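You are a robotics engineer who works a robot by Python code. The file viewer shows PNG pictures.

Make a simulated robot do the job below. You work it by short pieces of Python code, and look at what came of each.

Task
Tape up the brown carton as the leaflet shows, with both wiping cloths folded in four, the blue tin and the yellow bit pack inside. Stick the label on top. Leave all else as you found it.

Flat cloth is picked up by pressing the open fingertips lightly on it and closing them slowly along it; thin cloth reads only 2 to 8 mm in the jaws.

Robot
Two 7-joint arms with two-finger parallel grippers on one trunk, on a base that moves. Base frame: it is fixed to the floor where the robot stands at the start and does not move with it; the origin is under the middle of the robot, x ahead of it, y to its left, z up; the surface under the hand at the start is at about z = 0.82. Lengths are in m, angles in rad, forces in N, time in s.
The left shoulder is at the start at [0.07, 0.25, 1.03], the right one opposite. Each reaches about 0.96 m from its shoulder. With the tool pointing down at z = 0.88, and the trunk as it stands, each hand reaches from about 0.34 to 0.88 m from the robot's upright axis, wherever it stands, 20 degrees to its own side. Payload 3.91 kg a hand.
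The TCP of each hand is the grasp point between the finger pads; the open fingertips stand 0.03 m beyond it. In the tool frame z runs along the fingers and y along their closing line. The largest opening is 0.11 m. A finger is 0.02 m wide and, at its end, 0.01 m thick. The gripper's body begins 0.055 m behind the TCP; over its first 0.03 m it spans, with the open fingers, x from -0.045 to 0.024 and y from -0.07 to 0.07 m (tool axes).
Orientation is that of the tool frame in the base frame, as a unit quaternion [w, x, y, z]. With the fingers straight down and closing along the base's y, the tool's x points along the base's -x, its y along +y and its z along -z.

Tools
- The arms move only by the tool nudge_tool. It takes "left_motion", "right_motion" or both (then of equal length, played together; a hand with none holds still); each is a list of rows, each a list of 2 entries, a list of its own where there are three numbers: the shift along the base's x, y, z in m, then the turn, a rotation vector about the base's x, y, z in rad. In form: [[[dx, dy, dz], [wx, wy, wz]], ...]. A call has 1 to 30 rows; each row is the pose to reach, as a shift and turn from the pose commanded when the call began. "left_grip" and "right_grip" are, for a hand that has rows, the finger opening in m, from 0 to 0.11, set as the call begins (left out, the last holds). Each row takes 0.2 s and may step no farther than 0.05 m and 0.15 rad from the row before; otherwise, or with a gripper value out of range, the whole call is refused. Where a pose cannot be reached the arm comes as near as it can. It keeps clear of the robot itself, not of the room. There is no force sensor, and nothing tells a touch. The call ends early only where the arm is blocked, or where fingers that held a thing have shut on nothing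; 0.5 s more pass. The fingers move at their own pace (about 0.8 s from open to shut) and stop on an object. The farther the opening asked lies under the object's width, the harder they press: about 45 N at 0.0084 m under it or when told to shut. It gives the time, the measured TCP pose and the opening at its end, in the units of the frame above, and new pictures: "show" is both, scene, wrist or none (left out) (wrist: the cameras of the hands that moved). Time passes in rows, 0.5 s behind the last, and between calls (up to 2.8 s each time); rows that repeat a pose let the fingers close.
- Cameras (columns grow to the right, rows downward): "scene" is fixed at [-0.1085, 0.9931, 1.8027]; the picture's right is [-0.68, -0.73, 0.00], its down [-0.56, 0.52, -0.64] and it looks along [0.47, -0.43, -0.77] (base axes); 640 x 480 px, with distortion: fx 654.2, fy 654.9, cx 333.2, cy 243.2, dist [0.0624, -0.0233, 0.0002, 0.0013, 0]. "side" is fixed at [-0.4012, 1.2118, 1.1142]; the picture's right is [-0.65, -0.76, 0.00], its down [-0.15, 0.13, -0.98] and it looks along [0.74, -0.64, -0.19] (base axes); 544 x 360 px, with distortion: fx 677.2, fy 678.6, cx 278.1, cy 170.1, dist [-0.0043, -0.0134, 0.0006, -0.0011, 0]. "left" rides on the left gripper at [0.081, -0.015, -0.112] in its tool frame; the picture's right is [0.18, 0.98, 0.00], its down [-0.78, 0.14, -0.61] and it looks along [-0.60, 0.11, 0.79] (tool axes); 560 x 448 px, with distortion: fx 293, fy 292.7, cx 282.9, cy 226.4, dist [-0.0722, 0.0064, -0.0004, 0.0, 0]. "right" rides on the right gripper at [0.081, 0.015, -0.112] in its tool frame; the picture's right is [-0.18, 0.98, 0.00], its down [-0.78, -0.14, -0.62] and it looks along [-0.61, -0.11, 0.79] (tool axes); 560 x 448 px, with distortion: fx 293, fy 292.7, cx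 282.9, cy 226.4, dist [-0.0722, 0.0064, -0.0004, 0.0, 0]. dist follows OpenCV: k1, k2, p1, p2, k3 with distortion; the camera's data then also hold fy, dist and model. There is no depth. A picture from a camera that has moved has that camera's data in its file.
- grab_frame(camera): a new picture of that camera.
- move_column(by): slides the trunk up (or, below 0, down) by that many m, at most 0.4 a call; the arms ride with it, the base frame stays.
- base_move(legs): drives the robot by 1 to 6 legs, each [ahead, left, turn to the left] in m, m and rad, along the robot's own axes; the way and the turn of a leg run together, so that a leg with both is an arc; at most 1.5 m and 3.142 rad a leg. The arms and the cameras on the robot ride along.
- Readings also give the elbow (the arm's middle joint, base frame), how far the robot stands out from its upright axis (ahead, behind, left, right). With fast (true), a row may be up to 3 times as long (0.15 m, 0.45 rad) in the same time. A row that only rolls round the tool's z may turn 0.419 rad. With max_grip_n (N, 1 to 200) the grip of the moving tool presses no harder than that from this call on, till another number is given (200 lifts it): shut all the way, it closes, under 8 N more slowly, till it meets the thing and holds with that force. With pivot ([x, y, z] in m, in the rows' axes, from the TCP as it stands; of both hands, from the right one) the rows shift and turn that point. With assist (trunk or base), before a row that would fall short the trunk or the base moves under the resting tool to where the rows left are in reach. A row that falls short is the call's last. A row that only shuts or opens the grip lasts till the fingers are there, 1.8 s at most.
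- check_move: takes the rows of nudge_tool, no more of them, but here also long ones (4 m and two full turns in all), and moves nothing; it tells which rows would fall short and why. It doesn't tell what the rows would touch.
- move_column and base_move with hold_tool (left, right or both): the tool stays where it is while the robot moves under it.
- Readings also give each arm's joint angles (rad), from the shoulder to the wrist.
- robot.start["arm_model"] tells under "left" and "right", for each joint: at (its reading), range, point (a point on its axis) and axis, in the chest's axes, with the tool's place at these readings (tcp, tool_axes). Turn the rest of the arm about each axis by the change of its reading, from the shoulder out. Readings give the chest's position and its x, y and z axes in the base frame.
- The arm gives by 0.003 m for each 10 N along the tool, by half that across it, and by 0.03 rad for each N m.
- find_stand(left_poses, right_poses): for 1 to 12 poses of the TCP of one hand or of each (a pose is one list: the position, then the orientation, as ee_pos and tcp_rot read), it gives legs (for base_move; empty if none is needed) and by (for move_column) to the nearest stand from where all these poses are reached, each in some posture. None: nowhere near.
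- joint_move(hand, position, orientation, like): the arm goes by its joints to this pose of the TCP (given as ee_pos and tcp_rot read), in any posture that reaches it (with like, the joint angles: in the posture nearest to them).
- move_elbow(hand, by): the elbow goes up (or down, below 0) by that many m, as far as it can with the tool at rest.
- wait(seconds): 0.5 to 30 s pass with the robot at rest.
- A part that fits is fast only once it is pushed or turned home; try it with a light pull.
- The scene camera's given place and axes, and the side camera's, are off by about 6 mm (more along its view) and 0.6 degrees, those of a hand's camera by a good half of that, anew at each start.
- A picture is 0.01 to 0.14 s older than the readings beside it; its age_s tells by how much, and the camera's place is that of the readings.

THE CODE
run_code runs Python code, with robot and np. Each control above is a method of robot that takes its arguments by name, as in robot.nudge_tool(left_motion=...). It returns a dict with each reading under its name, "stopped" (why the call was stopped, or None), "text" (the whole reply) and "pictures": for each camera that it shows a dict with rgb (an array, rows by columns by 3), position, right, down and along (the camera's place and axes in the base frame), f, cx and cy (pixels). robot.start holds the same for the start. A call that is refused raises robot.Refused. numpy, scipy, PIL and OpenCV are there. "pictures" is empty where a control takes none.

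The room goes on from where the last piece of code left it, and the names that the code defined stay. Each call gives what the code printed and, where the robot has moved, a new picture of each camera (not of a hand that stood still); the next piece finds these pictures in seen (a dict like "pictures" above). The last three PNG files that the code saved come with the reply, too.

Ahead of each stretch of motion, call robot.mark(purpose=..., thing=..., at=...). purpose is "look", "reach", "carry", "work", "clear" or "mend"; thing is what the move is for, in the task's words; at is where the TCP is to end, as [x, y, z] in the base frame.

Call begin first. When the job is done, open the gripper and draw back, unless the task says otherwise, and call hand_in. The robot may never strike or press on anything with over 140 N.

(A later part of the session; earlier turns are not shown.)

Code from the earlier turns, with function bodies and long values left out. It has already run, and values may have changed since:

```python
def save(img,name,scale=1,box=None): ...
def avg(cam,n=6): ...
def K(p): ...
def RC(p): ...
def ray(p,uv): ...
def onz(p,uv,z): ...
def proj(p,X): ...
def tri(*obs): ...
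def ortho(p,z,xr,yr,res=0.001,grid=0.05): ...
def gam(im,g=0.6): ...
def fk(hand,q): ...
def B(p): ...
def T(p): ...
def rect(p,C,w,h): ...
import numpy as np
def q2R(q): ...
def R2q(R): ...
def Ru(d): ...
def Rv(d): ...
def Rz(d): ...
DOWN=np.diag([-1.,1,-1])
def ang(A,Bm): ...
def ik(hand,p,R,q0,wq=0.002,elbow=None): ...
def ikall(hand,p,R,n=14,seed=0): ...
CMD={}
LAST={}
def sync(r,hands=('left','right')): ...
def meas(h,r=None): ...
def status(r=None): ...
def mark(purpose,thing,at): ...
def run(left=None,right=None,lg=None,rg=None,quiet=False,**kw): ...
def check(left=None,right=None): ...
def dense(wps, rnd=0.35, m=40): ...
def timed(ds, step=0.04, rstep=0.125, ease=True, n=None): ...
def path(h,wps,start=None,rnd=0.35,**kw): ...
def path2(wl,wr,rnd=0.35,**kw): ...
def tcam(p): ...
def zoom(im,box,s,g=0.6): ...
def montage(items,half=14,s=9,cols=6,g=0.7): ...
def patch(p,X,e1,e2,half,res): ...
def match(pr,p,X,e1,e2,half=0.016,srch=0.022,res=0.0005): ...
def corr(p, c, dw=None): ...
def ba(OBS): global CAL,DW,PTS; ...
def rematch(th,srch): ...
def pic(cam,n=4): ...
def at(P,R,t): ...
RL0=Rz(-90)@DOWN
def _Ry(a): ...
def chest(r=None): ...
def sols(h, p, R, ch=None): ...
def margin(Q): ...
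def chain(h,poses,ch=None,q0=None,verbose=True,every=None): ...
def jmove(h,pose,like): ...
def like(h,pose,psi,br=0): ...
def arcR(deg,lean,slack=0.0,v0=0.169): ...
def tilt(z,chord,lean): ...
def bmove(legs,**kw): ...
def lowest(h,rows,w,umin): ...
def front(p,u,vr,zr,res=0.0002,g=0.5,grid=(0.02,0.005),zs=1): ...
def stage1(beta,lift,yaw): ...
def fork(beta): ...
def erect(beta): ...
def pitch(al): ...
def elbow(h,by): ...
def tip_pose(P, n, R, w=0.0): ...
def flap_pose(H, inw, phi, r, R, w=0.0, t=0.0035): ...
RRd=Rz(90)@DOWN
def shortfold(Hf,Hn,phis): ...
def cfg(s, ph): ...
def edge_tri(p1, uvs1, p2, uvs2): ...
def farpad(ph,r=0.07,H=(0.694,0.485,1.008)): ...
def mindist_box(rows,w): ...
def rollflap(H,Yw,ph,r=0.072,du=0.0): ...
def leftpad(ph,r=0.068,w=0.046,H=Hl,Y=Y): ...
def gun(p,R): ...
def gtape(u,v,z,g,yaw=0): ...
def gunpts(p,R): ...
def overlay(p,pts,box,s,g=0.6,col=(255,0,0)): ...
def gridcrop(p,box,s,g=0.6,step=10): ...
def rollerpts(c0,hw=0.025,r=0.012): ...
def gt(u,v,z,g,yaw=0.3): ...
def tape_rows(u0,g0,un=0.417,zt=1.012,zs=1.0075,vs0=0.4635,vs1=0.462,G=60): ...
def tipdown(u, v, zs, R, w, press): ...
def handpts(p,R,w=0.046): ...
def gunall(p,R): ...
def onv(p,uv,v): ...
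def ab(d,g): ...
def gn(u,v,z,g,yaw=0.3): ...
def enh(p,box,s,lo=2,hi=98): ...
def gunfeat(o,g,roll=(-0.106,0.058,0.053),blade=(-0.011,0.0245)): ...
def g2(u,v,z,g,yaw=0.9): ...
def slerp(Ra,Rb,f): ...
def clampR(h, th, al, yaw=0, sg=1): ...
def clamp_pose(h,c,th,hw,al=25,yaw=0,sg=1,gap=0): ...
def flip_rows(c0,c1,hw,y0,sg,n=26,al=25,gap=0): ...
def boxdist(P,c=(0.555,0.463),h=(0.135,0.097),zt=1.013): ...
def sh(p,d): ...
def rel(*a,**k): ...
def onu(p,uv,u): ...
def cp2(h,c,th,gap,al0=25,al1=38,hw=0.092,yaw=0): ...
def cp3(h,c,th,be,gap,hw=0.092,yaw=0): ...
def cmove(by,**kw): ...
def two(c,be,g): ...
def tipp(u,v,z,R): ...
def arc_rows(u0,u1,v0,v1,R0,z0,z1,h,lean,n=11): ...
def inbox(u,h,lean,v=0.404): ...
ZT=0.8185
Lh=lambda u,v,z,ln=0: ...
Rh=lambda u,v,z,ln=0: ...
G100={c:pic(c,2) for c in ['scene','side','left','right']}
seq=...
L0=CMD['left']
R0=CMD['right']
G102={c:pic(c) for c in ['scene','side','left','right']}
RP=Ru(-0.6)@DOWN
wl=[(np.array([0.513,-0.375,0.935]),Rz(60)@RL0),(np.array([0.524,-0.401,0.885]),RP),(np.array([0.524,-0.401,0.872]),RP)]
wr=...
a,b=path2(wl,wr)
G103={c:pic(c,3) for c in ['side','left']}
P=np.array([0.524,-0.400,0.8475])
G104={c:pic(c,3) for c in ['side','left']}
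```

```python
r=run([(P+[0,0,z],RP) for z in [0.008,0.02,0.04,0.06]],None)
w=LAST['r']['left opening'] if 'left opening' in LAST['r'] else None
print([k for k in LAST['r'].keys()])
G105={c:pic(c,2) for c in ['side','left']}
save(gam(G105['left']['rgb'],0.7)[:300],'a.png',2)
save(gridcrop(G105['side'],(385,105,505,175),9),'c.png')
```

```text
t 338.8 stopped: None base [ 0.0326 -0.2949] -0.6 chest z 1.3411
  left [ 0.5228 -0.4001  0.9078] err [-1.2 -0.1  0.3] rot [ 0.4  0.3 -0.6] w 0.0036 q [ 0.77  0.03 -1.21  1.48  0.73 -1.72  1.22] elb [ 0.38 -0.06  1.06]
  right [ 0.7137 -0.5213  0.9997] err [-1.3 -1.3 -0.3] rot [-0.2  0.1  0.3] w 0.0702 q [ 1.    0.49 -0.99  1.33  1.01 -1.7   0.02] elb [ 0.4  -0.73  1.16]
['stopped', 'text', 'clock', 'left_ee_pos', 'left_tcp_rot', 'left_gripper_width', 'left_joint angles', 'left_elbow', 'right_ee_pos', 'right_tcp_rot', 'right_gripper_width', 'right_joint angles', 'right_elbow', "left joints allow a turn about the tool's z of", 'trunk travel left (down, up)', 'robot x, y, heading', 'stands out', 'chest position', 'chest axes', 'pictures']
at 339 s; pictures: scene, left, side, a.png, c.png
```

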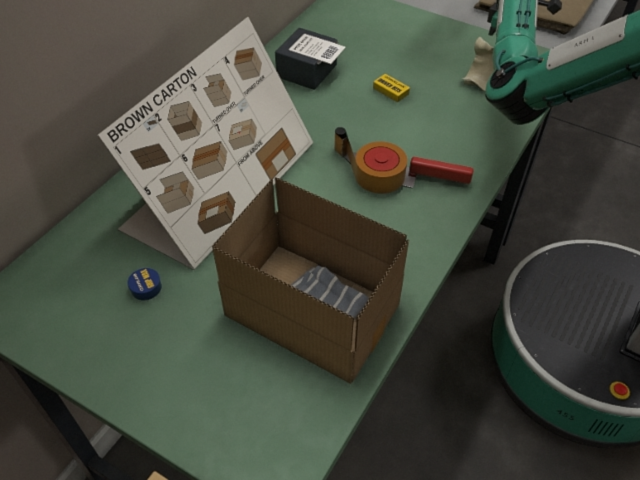

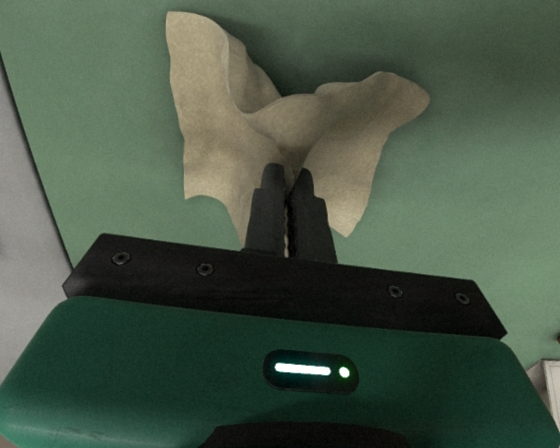

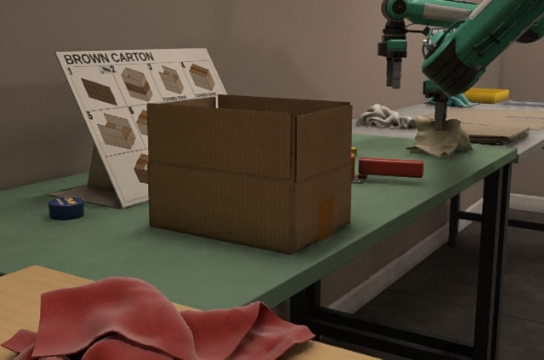

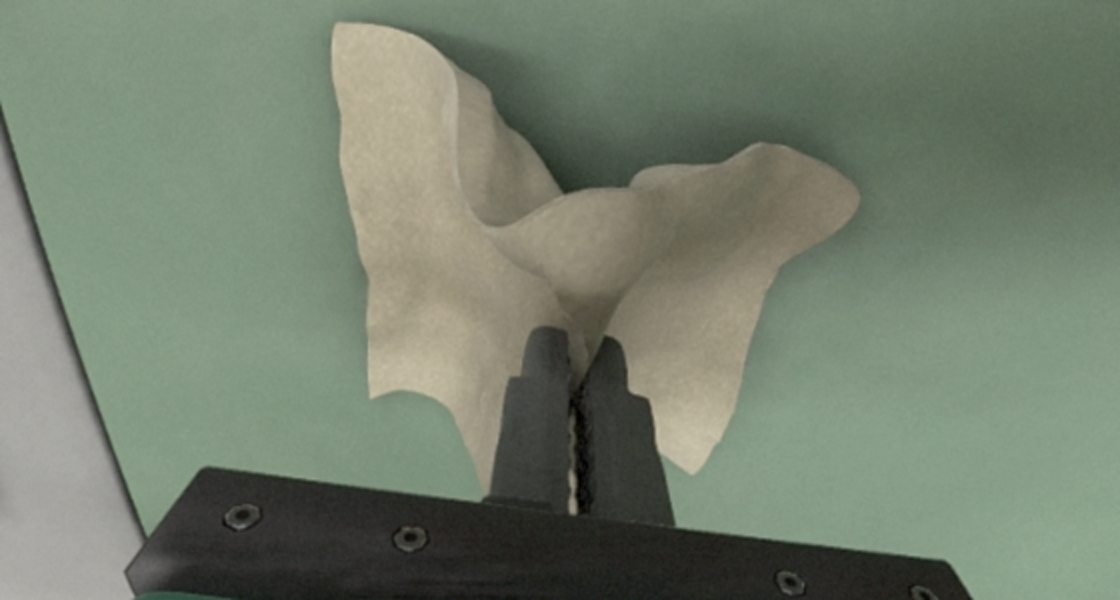

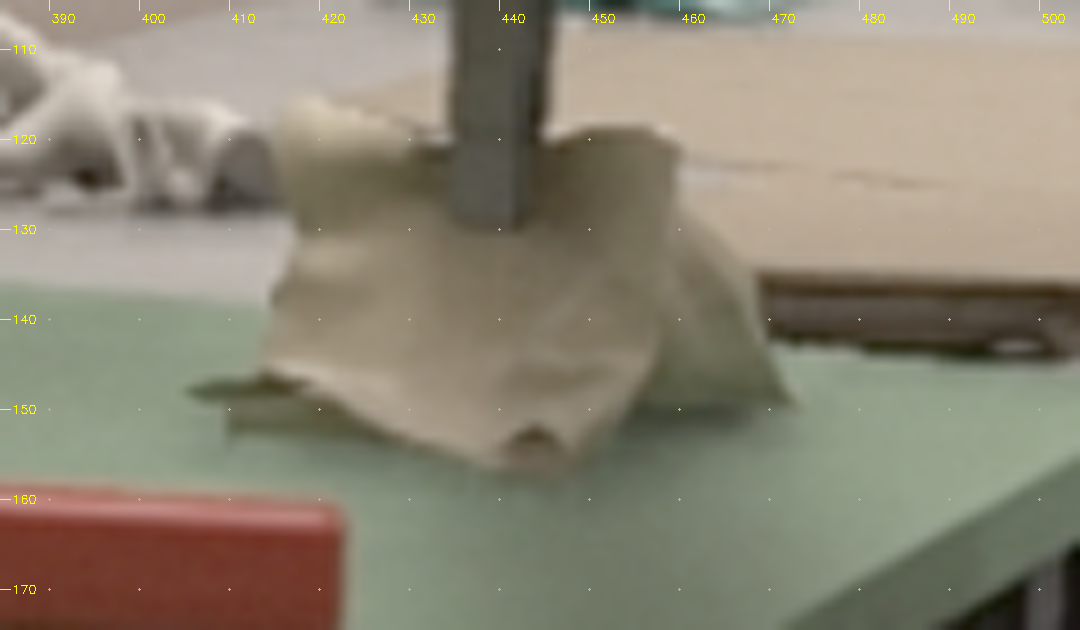

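```python
a=path('left',[(P+[0,0,0.125],RP),(np.array([0.555,-0.37,1.025]),Rz(68)@RL0)])
mark('carry','beige wiping cloth',[0.55,0.404,0.90])
run(a,None)
for i in range(3): robot.grab_frame(camera='side')
G106={c:pic(c,2) for c in ['side','left','right','scene']}
save(np.hstack([gam(G106['left']['rgb'],0.6),gam(G106['right']['rgb'],0.6)]),'b.png',1.4)
save(gridcrop(G106['side'],(385,55,475,145),10),'c.png')
```

```text
t 340.4 stopped: None base [ 0.0326 -0.2949] -0.6 chest z 1.3412
  left [ 0.5541 -0.3701  1.0255] err [-0.9 -0.1  0.5] rot [ 0.8  0.3 -0. ] w 0.0036 q [ 1.07  0.13 -1.29  1.6   1.07 -1.78  0.97] elb [ 0.46 -0.02  1.15]
  right [ 0.7137 -0.5211  0.9994] err [-1.3 -1.1 -0.6] rot [-0.2  0.1  0.3] w 0.0702 q [ 1.    0.49 -0.99  1.33  1.01 -1.7   0.02] elb [ 0.4  -0.73  1.16]
at 341 s; pictures: scene, left, side, b.png, c.png
```

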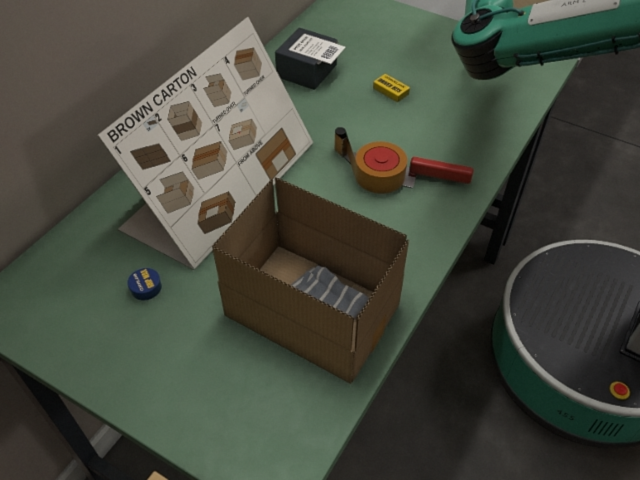

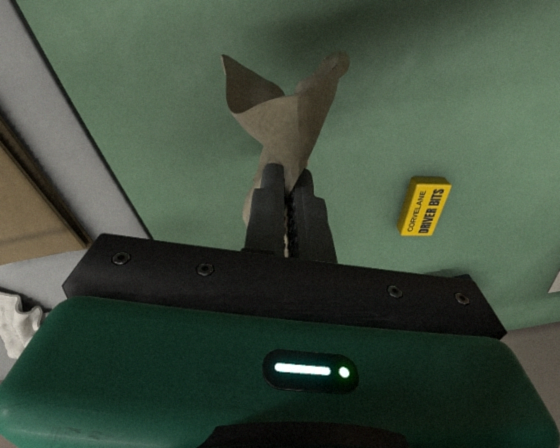

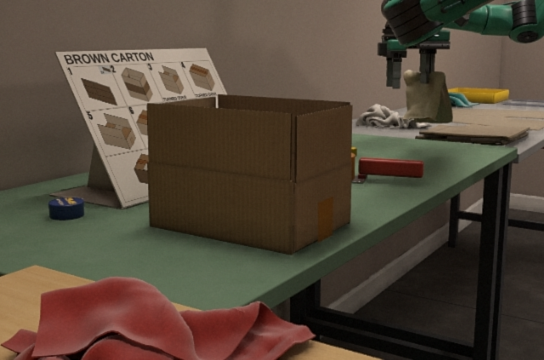

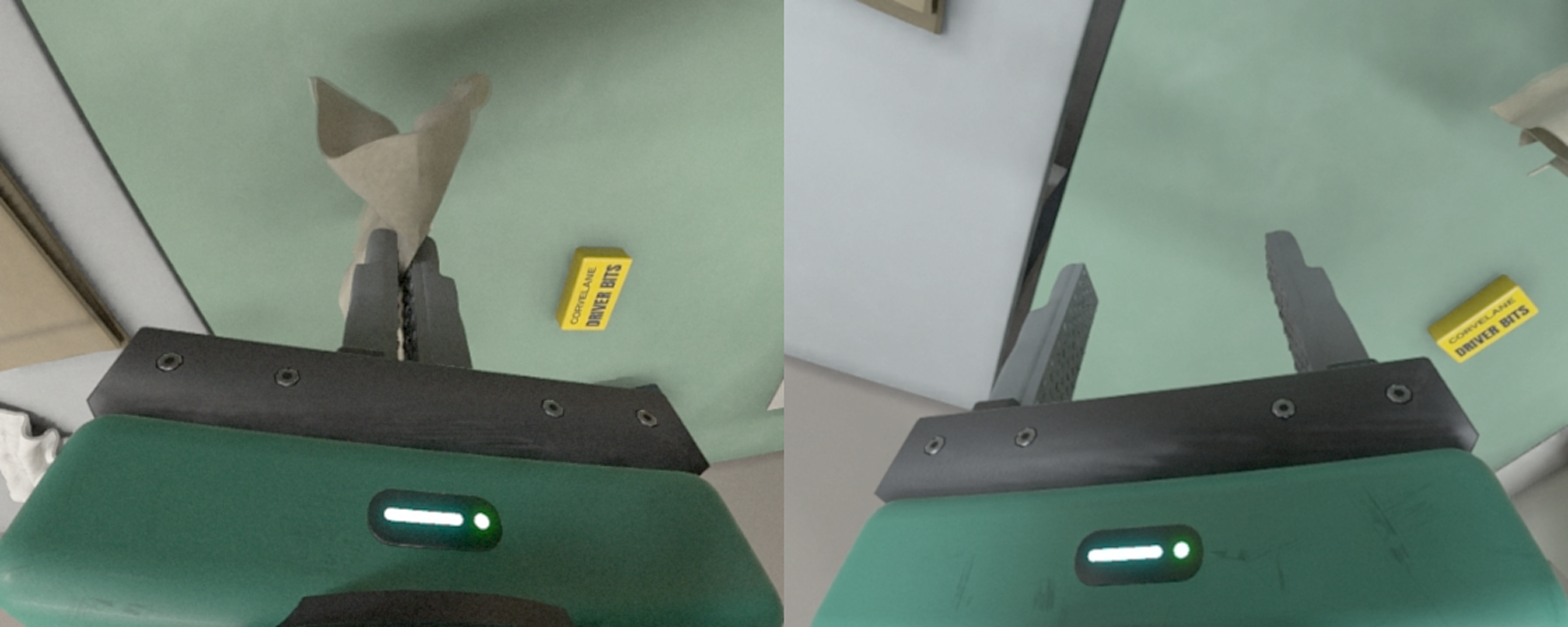

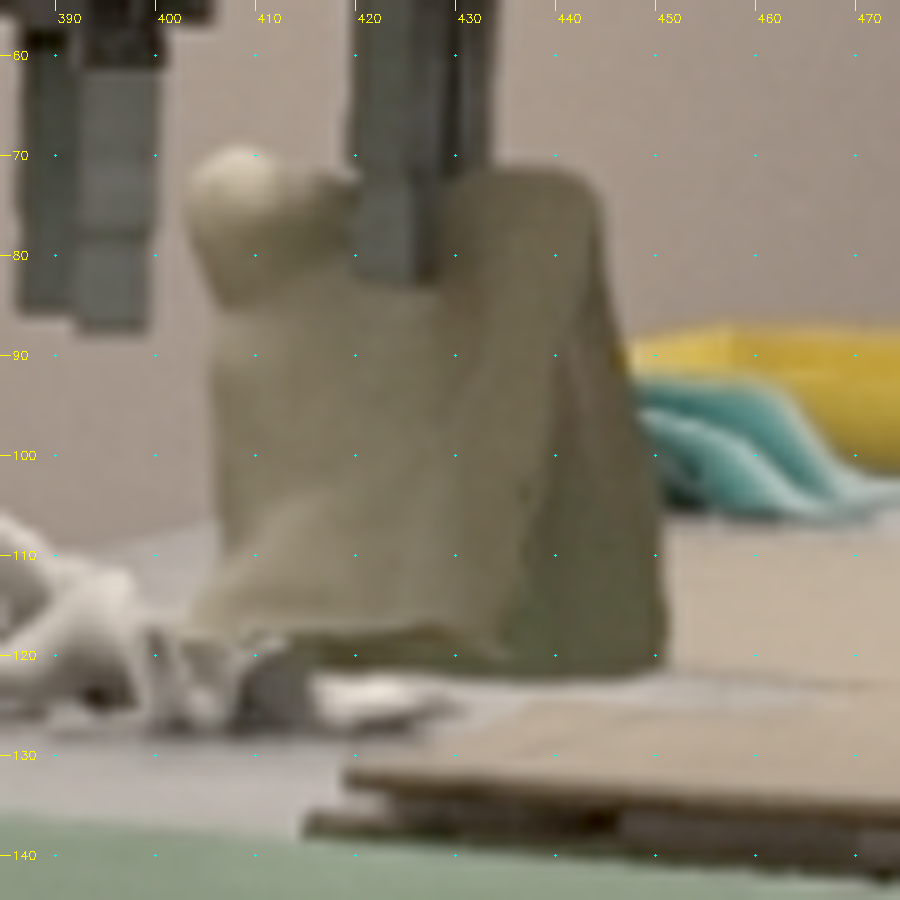

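```python
# bit pack from the scene and hand cameras
zp=0.8435
im=ortho(G100['left'],zp,(0.65,0.80),(-0.29,-0.14),0.0003,grid=0.02)
im2=ortho(G106['right'],zp,(0.65,0.80),(-0.29,-0.14),0.0003,grid=0.02)
im3=ortho(G106['scene'],zp,(0.65,0.80),(-0.29,-0.14),0.0003,grid=0.02)
save(np.hstack([im,im2,im3]),'a.png')
RB2=Ru(5)@Rv(-20)@Rz(-1)@RL0
wl=[(np.array([0.60,-0.29,1.11]),Rz(35)@RL0),(np.array([0.61,0.0,1.175]),Rv(-8)@RL0),(np.array([0.612,0.30,1.18]),RB2),tipp(0.616,0.404,1.14,RB2)]
RPK=Rz(-13)@DOWN
wr=[(np.array([0.72,-0.50,1.0]),Rz(-62)@RRd),(np.array([0.722,-0.36,0.985]),Rz(-85)@RRd),(np.array([0.722,-0.225,0.93]),RPK)]
a,b=path2(wl,wr)
print(len(a),check(a,b)['text'])
for x,y in zip(a,b):
    print(np.round(x[0],3),np.round(y[0],3),round(float(np.min(np.linalg.norm(handpts(x[0],x[1],0.005)[:,None]-handpts(y[0],y[1],0.07)[None],axis=2))),3))
```

```text
every row is in reach
24 every row is in reach
[ 0.56  -0.361  1.035] [ 0.716 -0.516  1.   ] 0.088
[ 0.57  -0.344  1.052] [ 0.718 -0.509  1.   ] 0.094
[ 0.579 -0.328  1.07 ] [ 0.719 -0.502  1.   ] 0.098
[ 0.588 -0.311  1.087] [ 0.72  -0.489  0.999] 0.103
[ 0.595 -0.292  1.102] [ 0.72  -0.475  0.997] 0.109
[ 0.601 -0.26   1.116] [ 0.721 -0.461  0.996] 0.127
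[ 0.602 -0.223  1.125] [ 0.721 -0.447  0.994] 0.15
[ 0.604 -0.186  1.133] [ 0.721 -0.433  0.993] 0.174
[ 0.605 -0.148  1.142] [ 0.721 -0.419  0.991] 0.197
[ 0.606 -0.111  1.15 ] [ 0.721 -0.405  0.99 ] 0.22
[ 0.607 -0.074  1.158] [ 0.722 -0.391  0.988] 0.238
[ 0.609 -0.036  1.166] [ 0.722 -0.377  0.985] 0.257
[0.61  0.002 1.172] [ 0.722 -0.363  0.982] 0.277
[0.61  0.04  1.175] [ 0.722 -0.349  0.979] 0.301
[0.611 0.078 1.176] [ 0.722 -0.336  0.974] 0.325
[0.611 0.117 1.177] [ 0.722 -0.323  0.97 ] 0.35
[0.611 0.155 1.178] [ 0.722 -0.309  0.964] 0.374
[0.611 0.193 1.178] [ 0.722 -0.296  0.959] 0.399
[0.612 0.232 1.179] [ 0.722 -0.283  0.954] 0.424
[0.612 0.27  1.179] [ 0.722 -0.27   0.948] 0.448
[0.611 0.308 1.178] [ 0.722 -0.257  0.943] 0.473
[0.609 0.346 1.175] [ 0.722 -0.244  0.938] 0.498
[0.607 0.384 1.17 ] [ 0.722 -0.231  0.932] 0.523
[0.606 0.402 1.168] [ 0.722 -0.225  0.93 ] 0.534
at 341 s; pictures: scene, side, a.png
```

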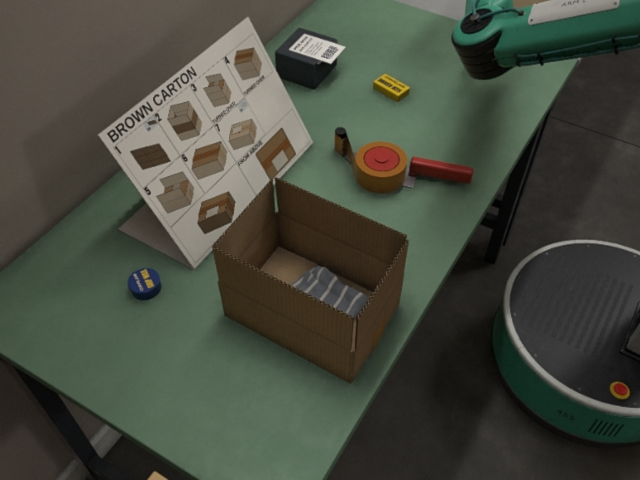

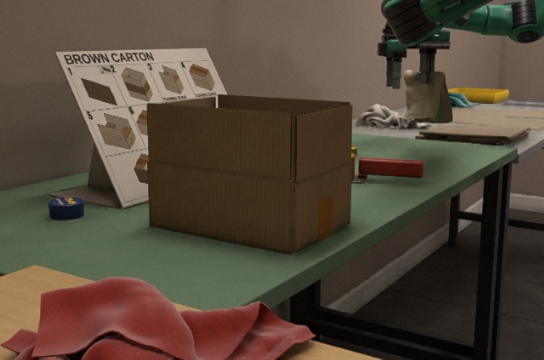

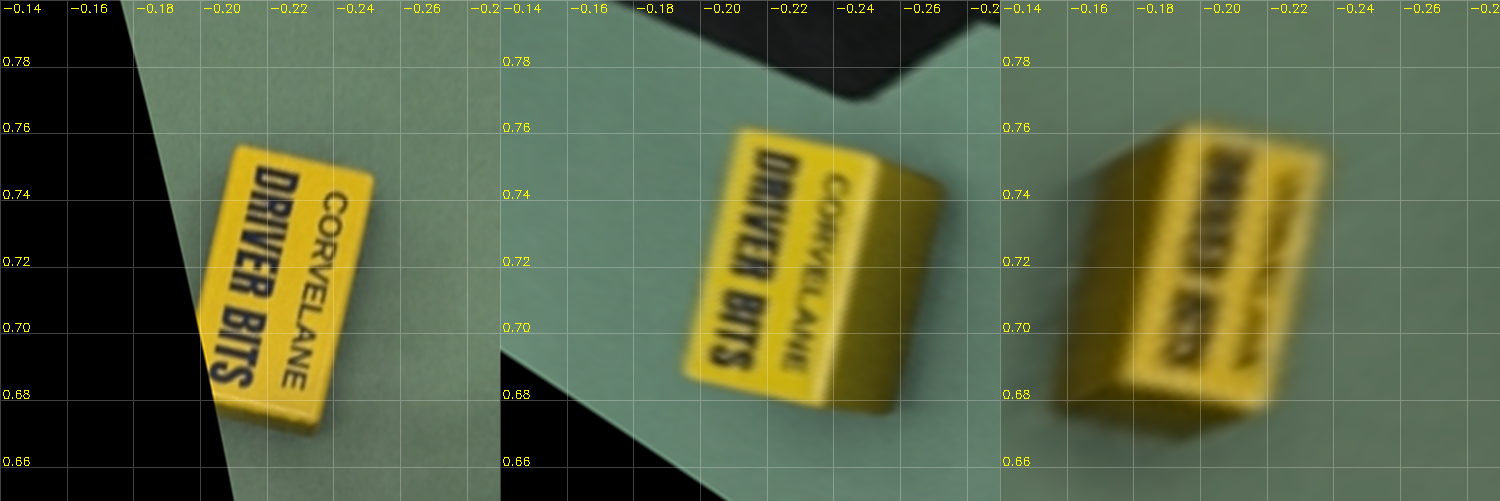

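```python
mark('carry','beige wiping cloth',[0.55,0.404,0.90])
run(a,b)
for i in range(3): robot.grab_frame(camera='side')
G107={c:pic(c,2) for c in ['side','left','right','scene']}
save(np.hstack([gam(G107['left']['rgb'],0.6),gam(G107['right']['rgb'],0.7)]),'b.png',1.4)
save(gridcrop(G107['side'],(150,0,330,130),6),'c.png')
```

```text
t 347.4 stopped: None base [ 0.0326 -0.2949] -0.6 chest z 1.3417
  left [0.6046 0.4015 1.1688] err [-1.1  0.   0.7] rot [ 0.5 -0.3  0.1] w 0.0036 q [ 1.22  1.47 -1.16  1.43  1.44 -1.27 -1.62] elb [0.17 0.35 1.33]
  right [ 0.7205 -0.2257  0.9299] err [-1.5 -0.7 -0.1] rot [-0.5  0.4  0.3] w 0.0702 q [ 1.03 -0.16 -1.03  0.74  0.76 -1.55  0.97] elb [ 0.44 -0.47  1.15]
at 348 s; pictures: scene, right, left, side, b.png, c.png
```

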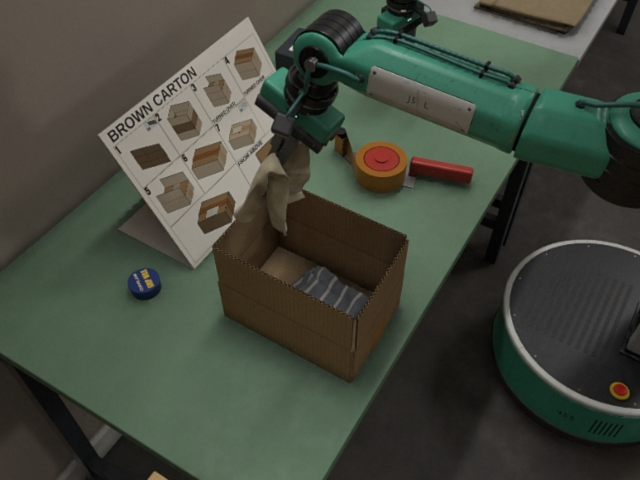

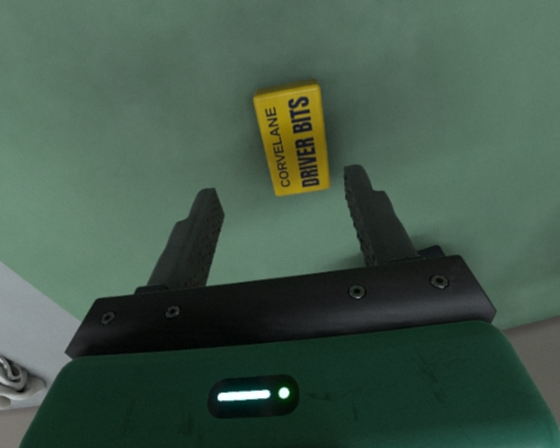

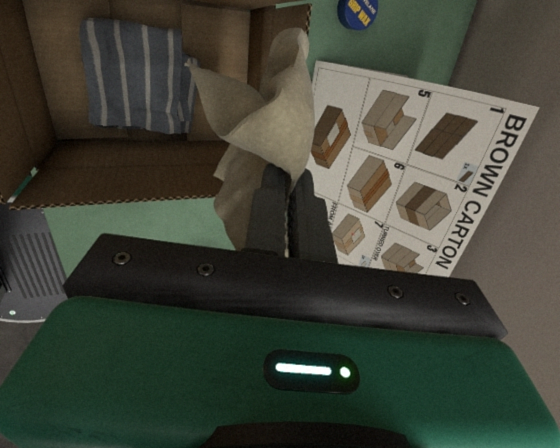

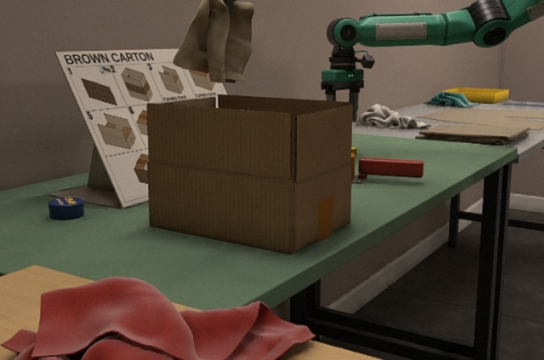

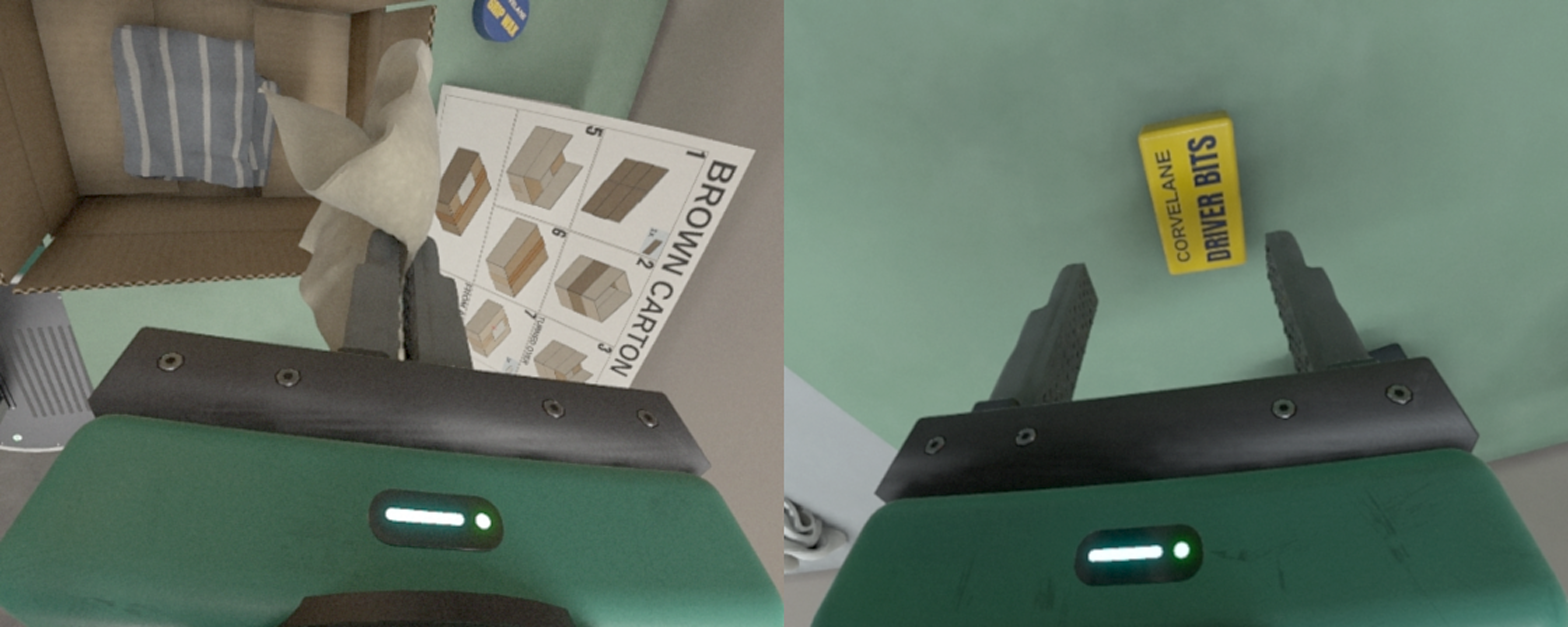

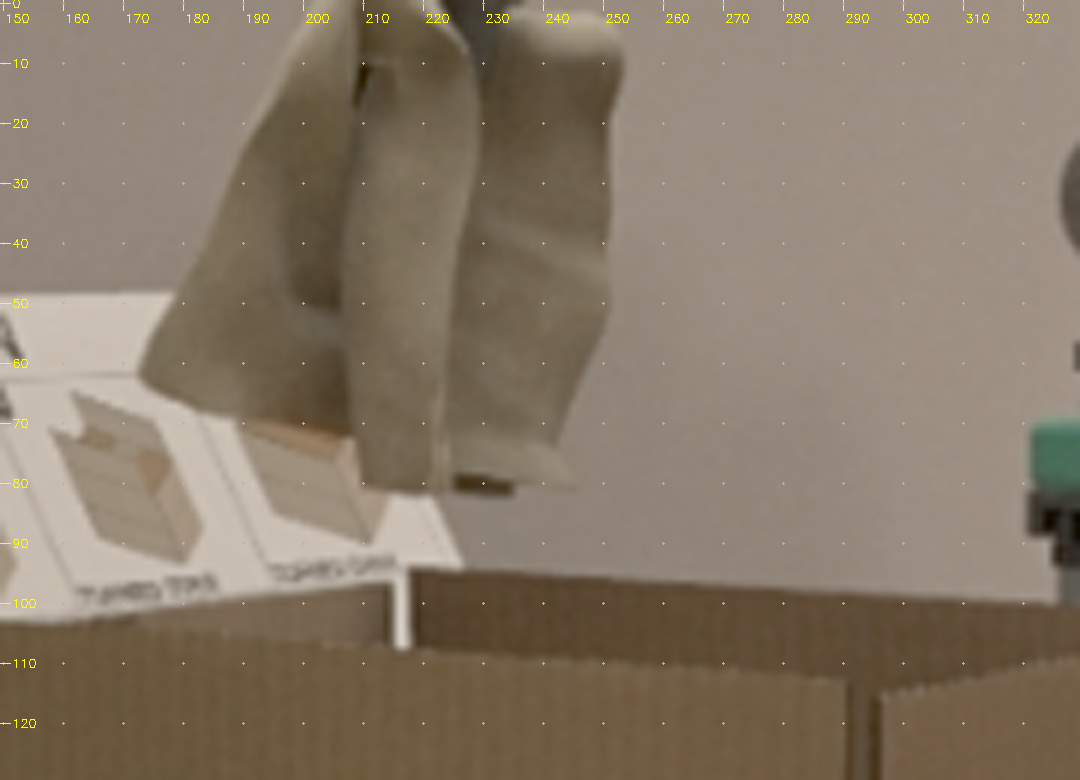

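```python
g=G107
print('far corner',tri((g['left'],(297,31)),(g['side'],(172,62))))
print('near corner',tri((g['left'],(189,60)),(g['side'],(222,82))))
print('near -v corner',tri((g['left'],(214,177)),(g['side'],(246,80))))
print('flap top corners',np.round(onz(g['left'],(311,4),1.012),3),np.round(onz(g['left'],(5,207),1.012),3))
save(ortho(g['right'],0.8435,(0.66,0.78),(-0.28,-0.16),0.0002,grid=0.02),'a.png')
```

```text
far corner (array([0.6439, 0.4808, 1.071 ]), [0.0044, 0.0044])
near corner (array([0.5756, 0.4527, 1.0432]), [0.0008, 0.0008])
near -v corner (array([0.5943, 0.3632, 1.0408]), [0.0011, 0.0011])
flap top corners [0.675 0.501 1.012] [0.422 0.331 1.012]
at 348 s; pictures: a.png
```

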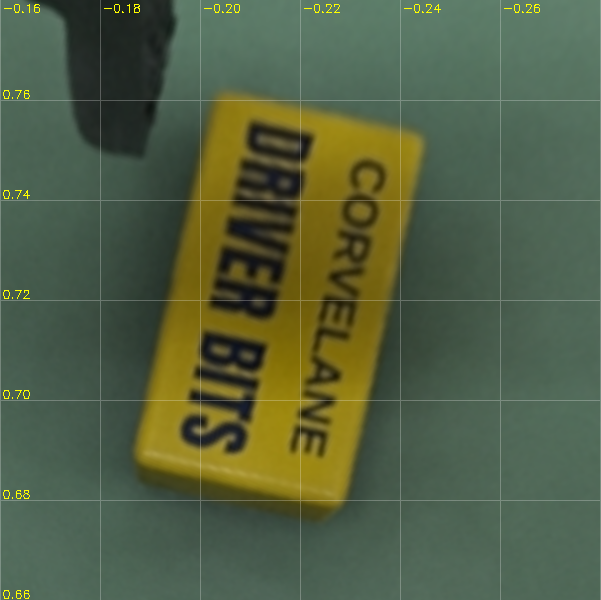

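```python
seq=[(.622,.285,22),(.627,.245,24),(.630,.205,25),(.631,.168,25),(.631,.137,25),(.627,.120,25),(.613,.111,23),(.594,.103,20),(.573,.089,17),(.551,.073,13),(.530,.057,9),(.513,.044,5)]
a=[inbox(u,h,l,v=0.403) for u,h,l in seq]
RPK=Rz(-12.3)@DOWN
PK=np.array([0.7215,-0.2155,0.8548])
b=[(CMD['right'][0]+(PK-CMD['right'][0])*np.array([min(1,f*2),min(1,f*2),f]),RPK) for f in [0.15,0.35,0.55,0.75,0.9,0.97,1,1,1,1,1,1]]
print(check(a,b)['text'])
for x in a:
    A=handpts(x[0],x[1],0.005);m=A[:,2]<1.015
    if m.any(): print(np.round(x[0],3),np.round(A[m].min(0),3),np.round(A[m].max(0),3))
run(a,b)
G108={c:pic(c,2) for c in ['side','left','right','scene']}
save(np.hstack([gam(G108['left']['rgb'],0.6),gam(G108['right']['rgb'],0.7)]),'b.png',1.4)
```

```text
every row is in reach
every row is in reach
[0.618 0.401 1.021] [0.605 0.391 0.987] [0.644 0.414 1.014]
[0.618 0.401 0.99 ] [0.531 0.355 0.956] [0.644 0.43  1.013]
[0.614 0.401 0.973] [0.527 0.353 0.939] [0.64  0.43  1.013]
[0.601 0.401 0.965] [0.503 0.351 0.93 ] [0.627 0.43  1.013]
[0.584 0.401 0.957] [0.488 0.35  0.923] [0.608 0.429 1.015]
[0.564 0.4   0.944] [0.472 0.348 0.91 ] [0.615 0.429 1.014]
[0.544 0.4   0.928] [0.456 0.348 0.895] [0.601 0.454 1.014]
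[0.525 0.4   0.913] [0.442 0.346 0.88 ] [0.586 0.493 1.012]
[0.51 0.4  0.9 ] [0.429 0.345 0.868] [0.576 0.493 1.015]
t 351.1 stopped: None base [ 0.0326 -0.2949] -0.6 chest z 1.341
  left [0.5086 0.4002 0.9001] err [-1.8 -0.2  0.3] rot [ 0.3 -0.4 -0.3] w 0.0036 q [ 0.87  1.4  -1.42  1.35  1.47 -0.91 -1.59] elb [0.17 0.34 1.29]
  right [ 0.7195 -0.2173  0.8546] err [-2.  -1.8 -0.2] rot [-0.3  0.6  0.1] w 0.0702 q [ 1.01 -0.28 -1.03  0.42  0.74 -1.34  0.86] elb [ 0.42 -0.42  1.15]
at 351 s; pictures: scene, right, left, side, b.png
```

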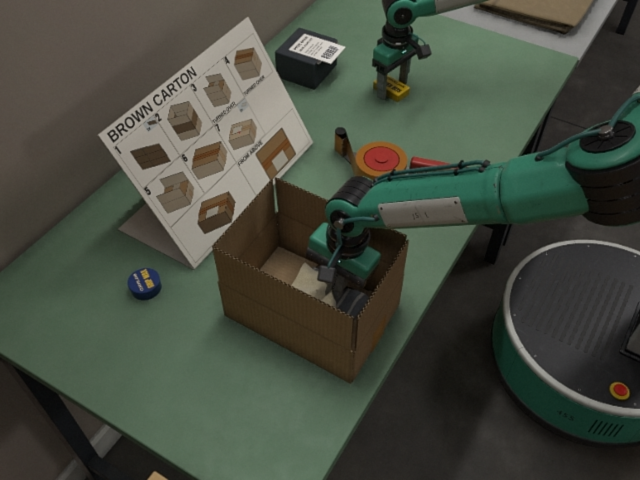

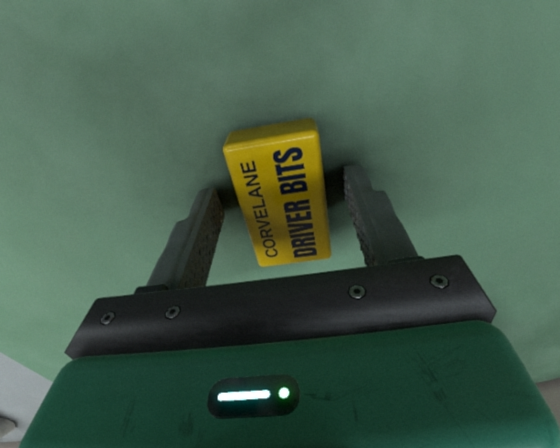

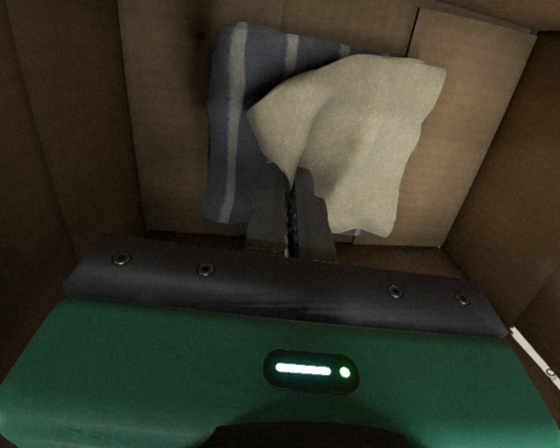

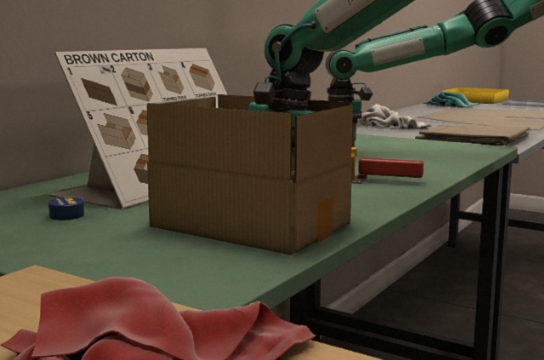

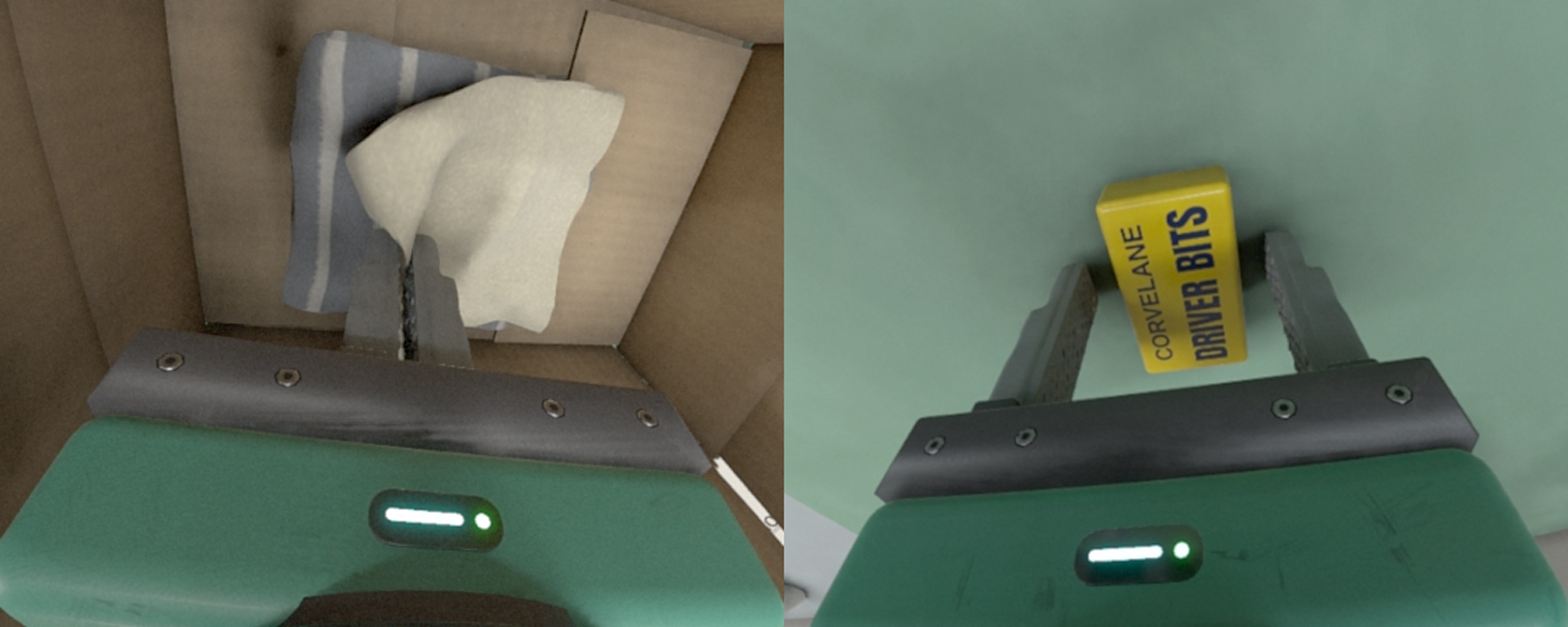

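```python
L0=CMD['left'];R0=CMD['right']
mark('clear','beige wiping cloth',L0[0]+[0.03,0,0.12])
run([L0],[R0],lg=0.09,rg=0.0,max_grip_n=20)
G109={c:pic(c,2) for c in ['left','right']}
save(np.hstack([gam(G109['left']['rgb'],0.6),gam(G109['right']['rgb'],0.7)]),'b.png',1.4)
```

```text
t 352.9 stopped: None base [ 0.0326 -0.2949] -0.6 chest z 1.341
  left [0.5085 0.4006 0.9002] err [-1.9  0.2  0.4] rot [ 0.3 -0.6 -0.2] w 0.09 q [ 0.87  1.4  -1.42  1.35  1.47 -0.91 -1.58] elb [0.17 0.34 1.29]
  right [ 0.7186 -0.2165  0.8547] err [-2.9 -1.  -0.1] rot [-0.3  0.3  0.2] w 0.0444 q [ 1.   -0.28 -1.03  0.45  0.73 -1.35  0.87] elb [ 0.42 -0.43  1.15]
at 353 s; pictures: scene, right, left, side, b.png
```

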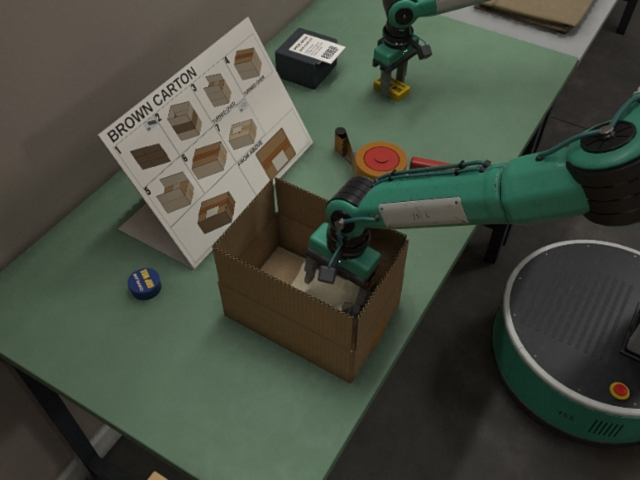

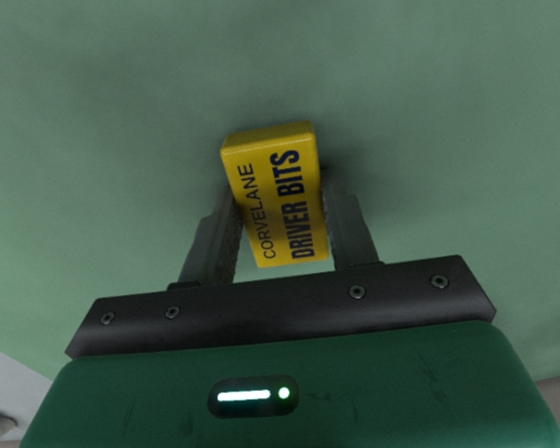

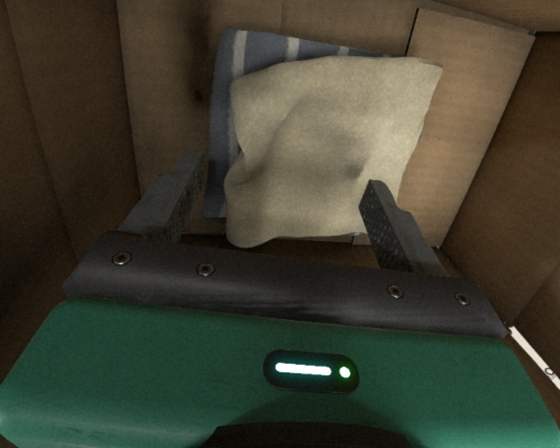

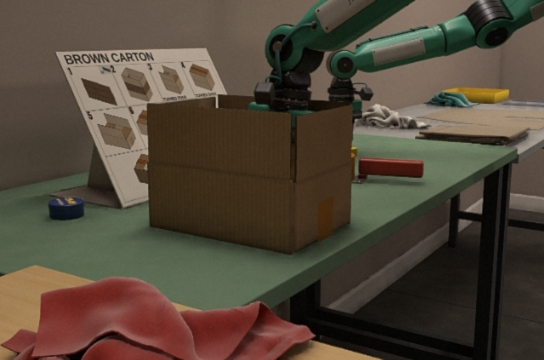

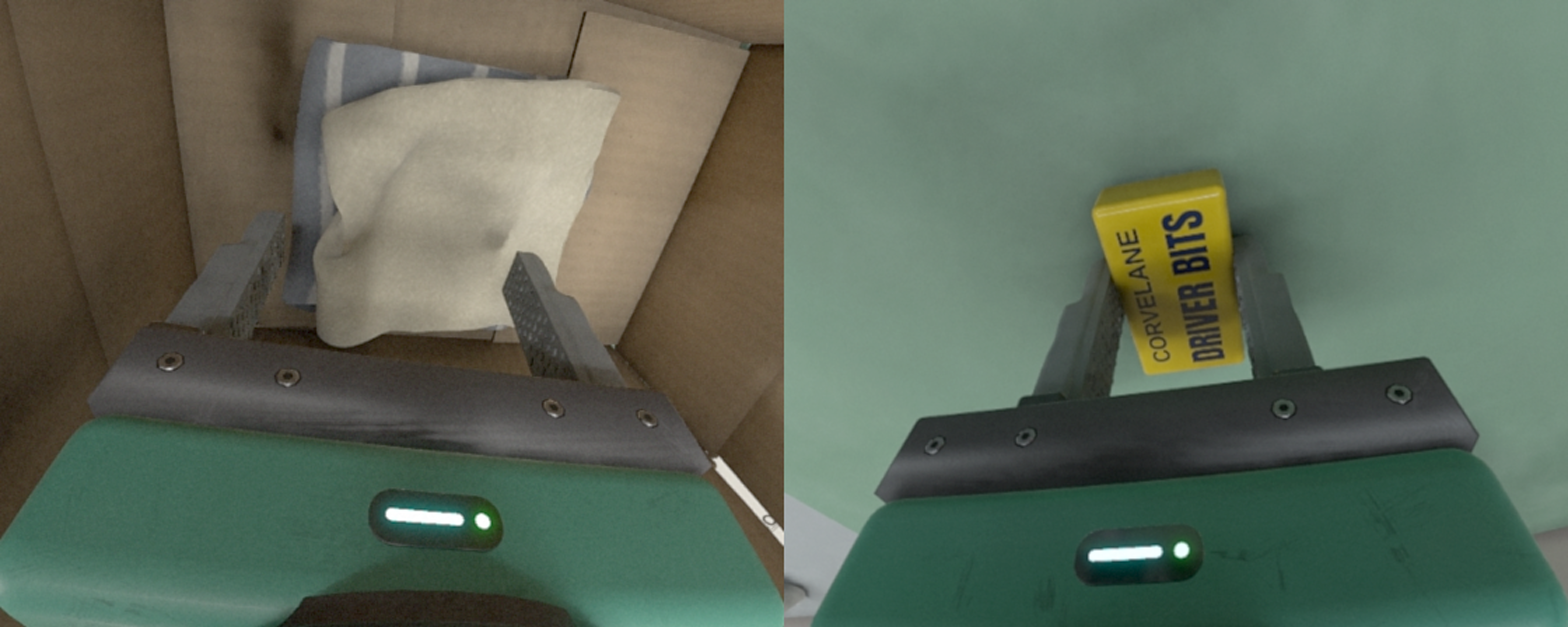

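```python
import linecache
import re
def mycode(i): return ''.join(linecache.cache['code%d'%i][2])
ks=sorted(int(k[4:]) for k in linecache.cache if re.fullmatch(r'code\d+',k))
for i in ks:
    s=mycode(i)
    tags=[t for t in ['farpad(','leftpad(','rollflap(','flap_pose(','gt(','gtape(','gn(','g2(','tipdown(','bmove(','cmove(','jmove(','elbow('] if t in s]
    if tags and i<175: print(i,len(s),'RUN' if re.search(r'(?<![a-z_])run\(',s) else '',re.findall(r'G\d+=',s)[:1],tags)
```

```text
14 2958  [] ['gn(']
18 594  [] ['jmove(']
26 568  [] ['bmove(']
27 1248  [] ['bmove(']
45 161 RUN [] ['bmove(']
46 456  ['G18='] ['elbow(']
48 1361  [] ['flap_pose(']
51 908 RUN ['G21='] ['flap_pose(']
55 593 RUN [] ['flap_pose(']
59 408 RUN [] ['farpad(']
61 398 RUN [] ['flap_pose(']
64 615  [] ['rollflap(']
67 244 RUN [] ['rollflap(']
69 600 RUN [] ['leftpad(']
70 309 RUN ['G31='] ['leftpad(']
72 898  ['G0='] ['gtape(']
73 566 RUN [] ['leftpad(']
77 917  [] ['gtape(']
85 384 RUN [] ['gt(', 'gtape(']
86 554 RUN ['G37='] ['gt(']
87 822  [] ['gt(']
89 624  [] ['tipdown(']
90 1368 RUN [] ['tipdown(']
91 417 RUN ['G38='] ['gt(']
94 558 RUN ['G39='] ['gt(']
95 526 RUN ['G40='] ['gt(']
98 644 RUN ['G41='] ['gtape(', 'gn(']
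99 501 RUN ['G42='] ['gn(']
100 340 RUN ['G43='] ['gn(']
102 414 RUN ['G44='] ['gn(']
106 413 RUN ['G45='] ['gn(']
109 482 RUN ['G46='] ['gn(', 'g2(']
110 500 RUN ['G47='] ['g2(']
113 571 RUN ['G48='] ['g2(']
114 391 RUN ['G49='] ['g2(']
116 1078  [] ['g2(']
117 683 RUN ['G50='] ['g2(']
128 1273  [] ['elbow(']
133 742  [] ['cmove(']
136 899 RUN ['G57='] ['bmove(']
at 353 s; pictures: none, as the robot has not moved
```

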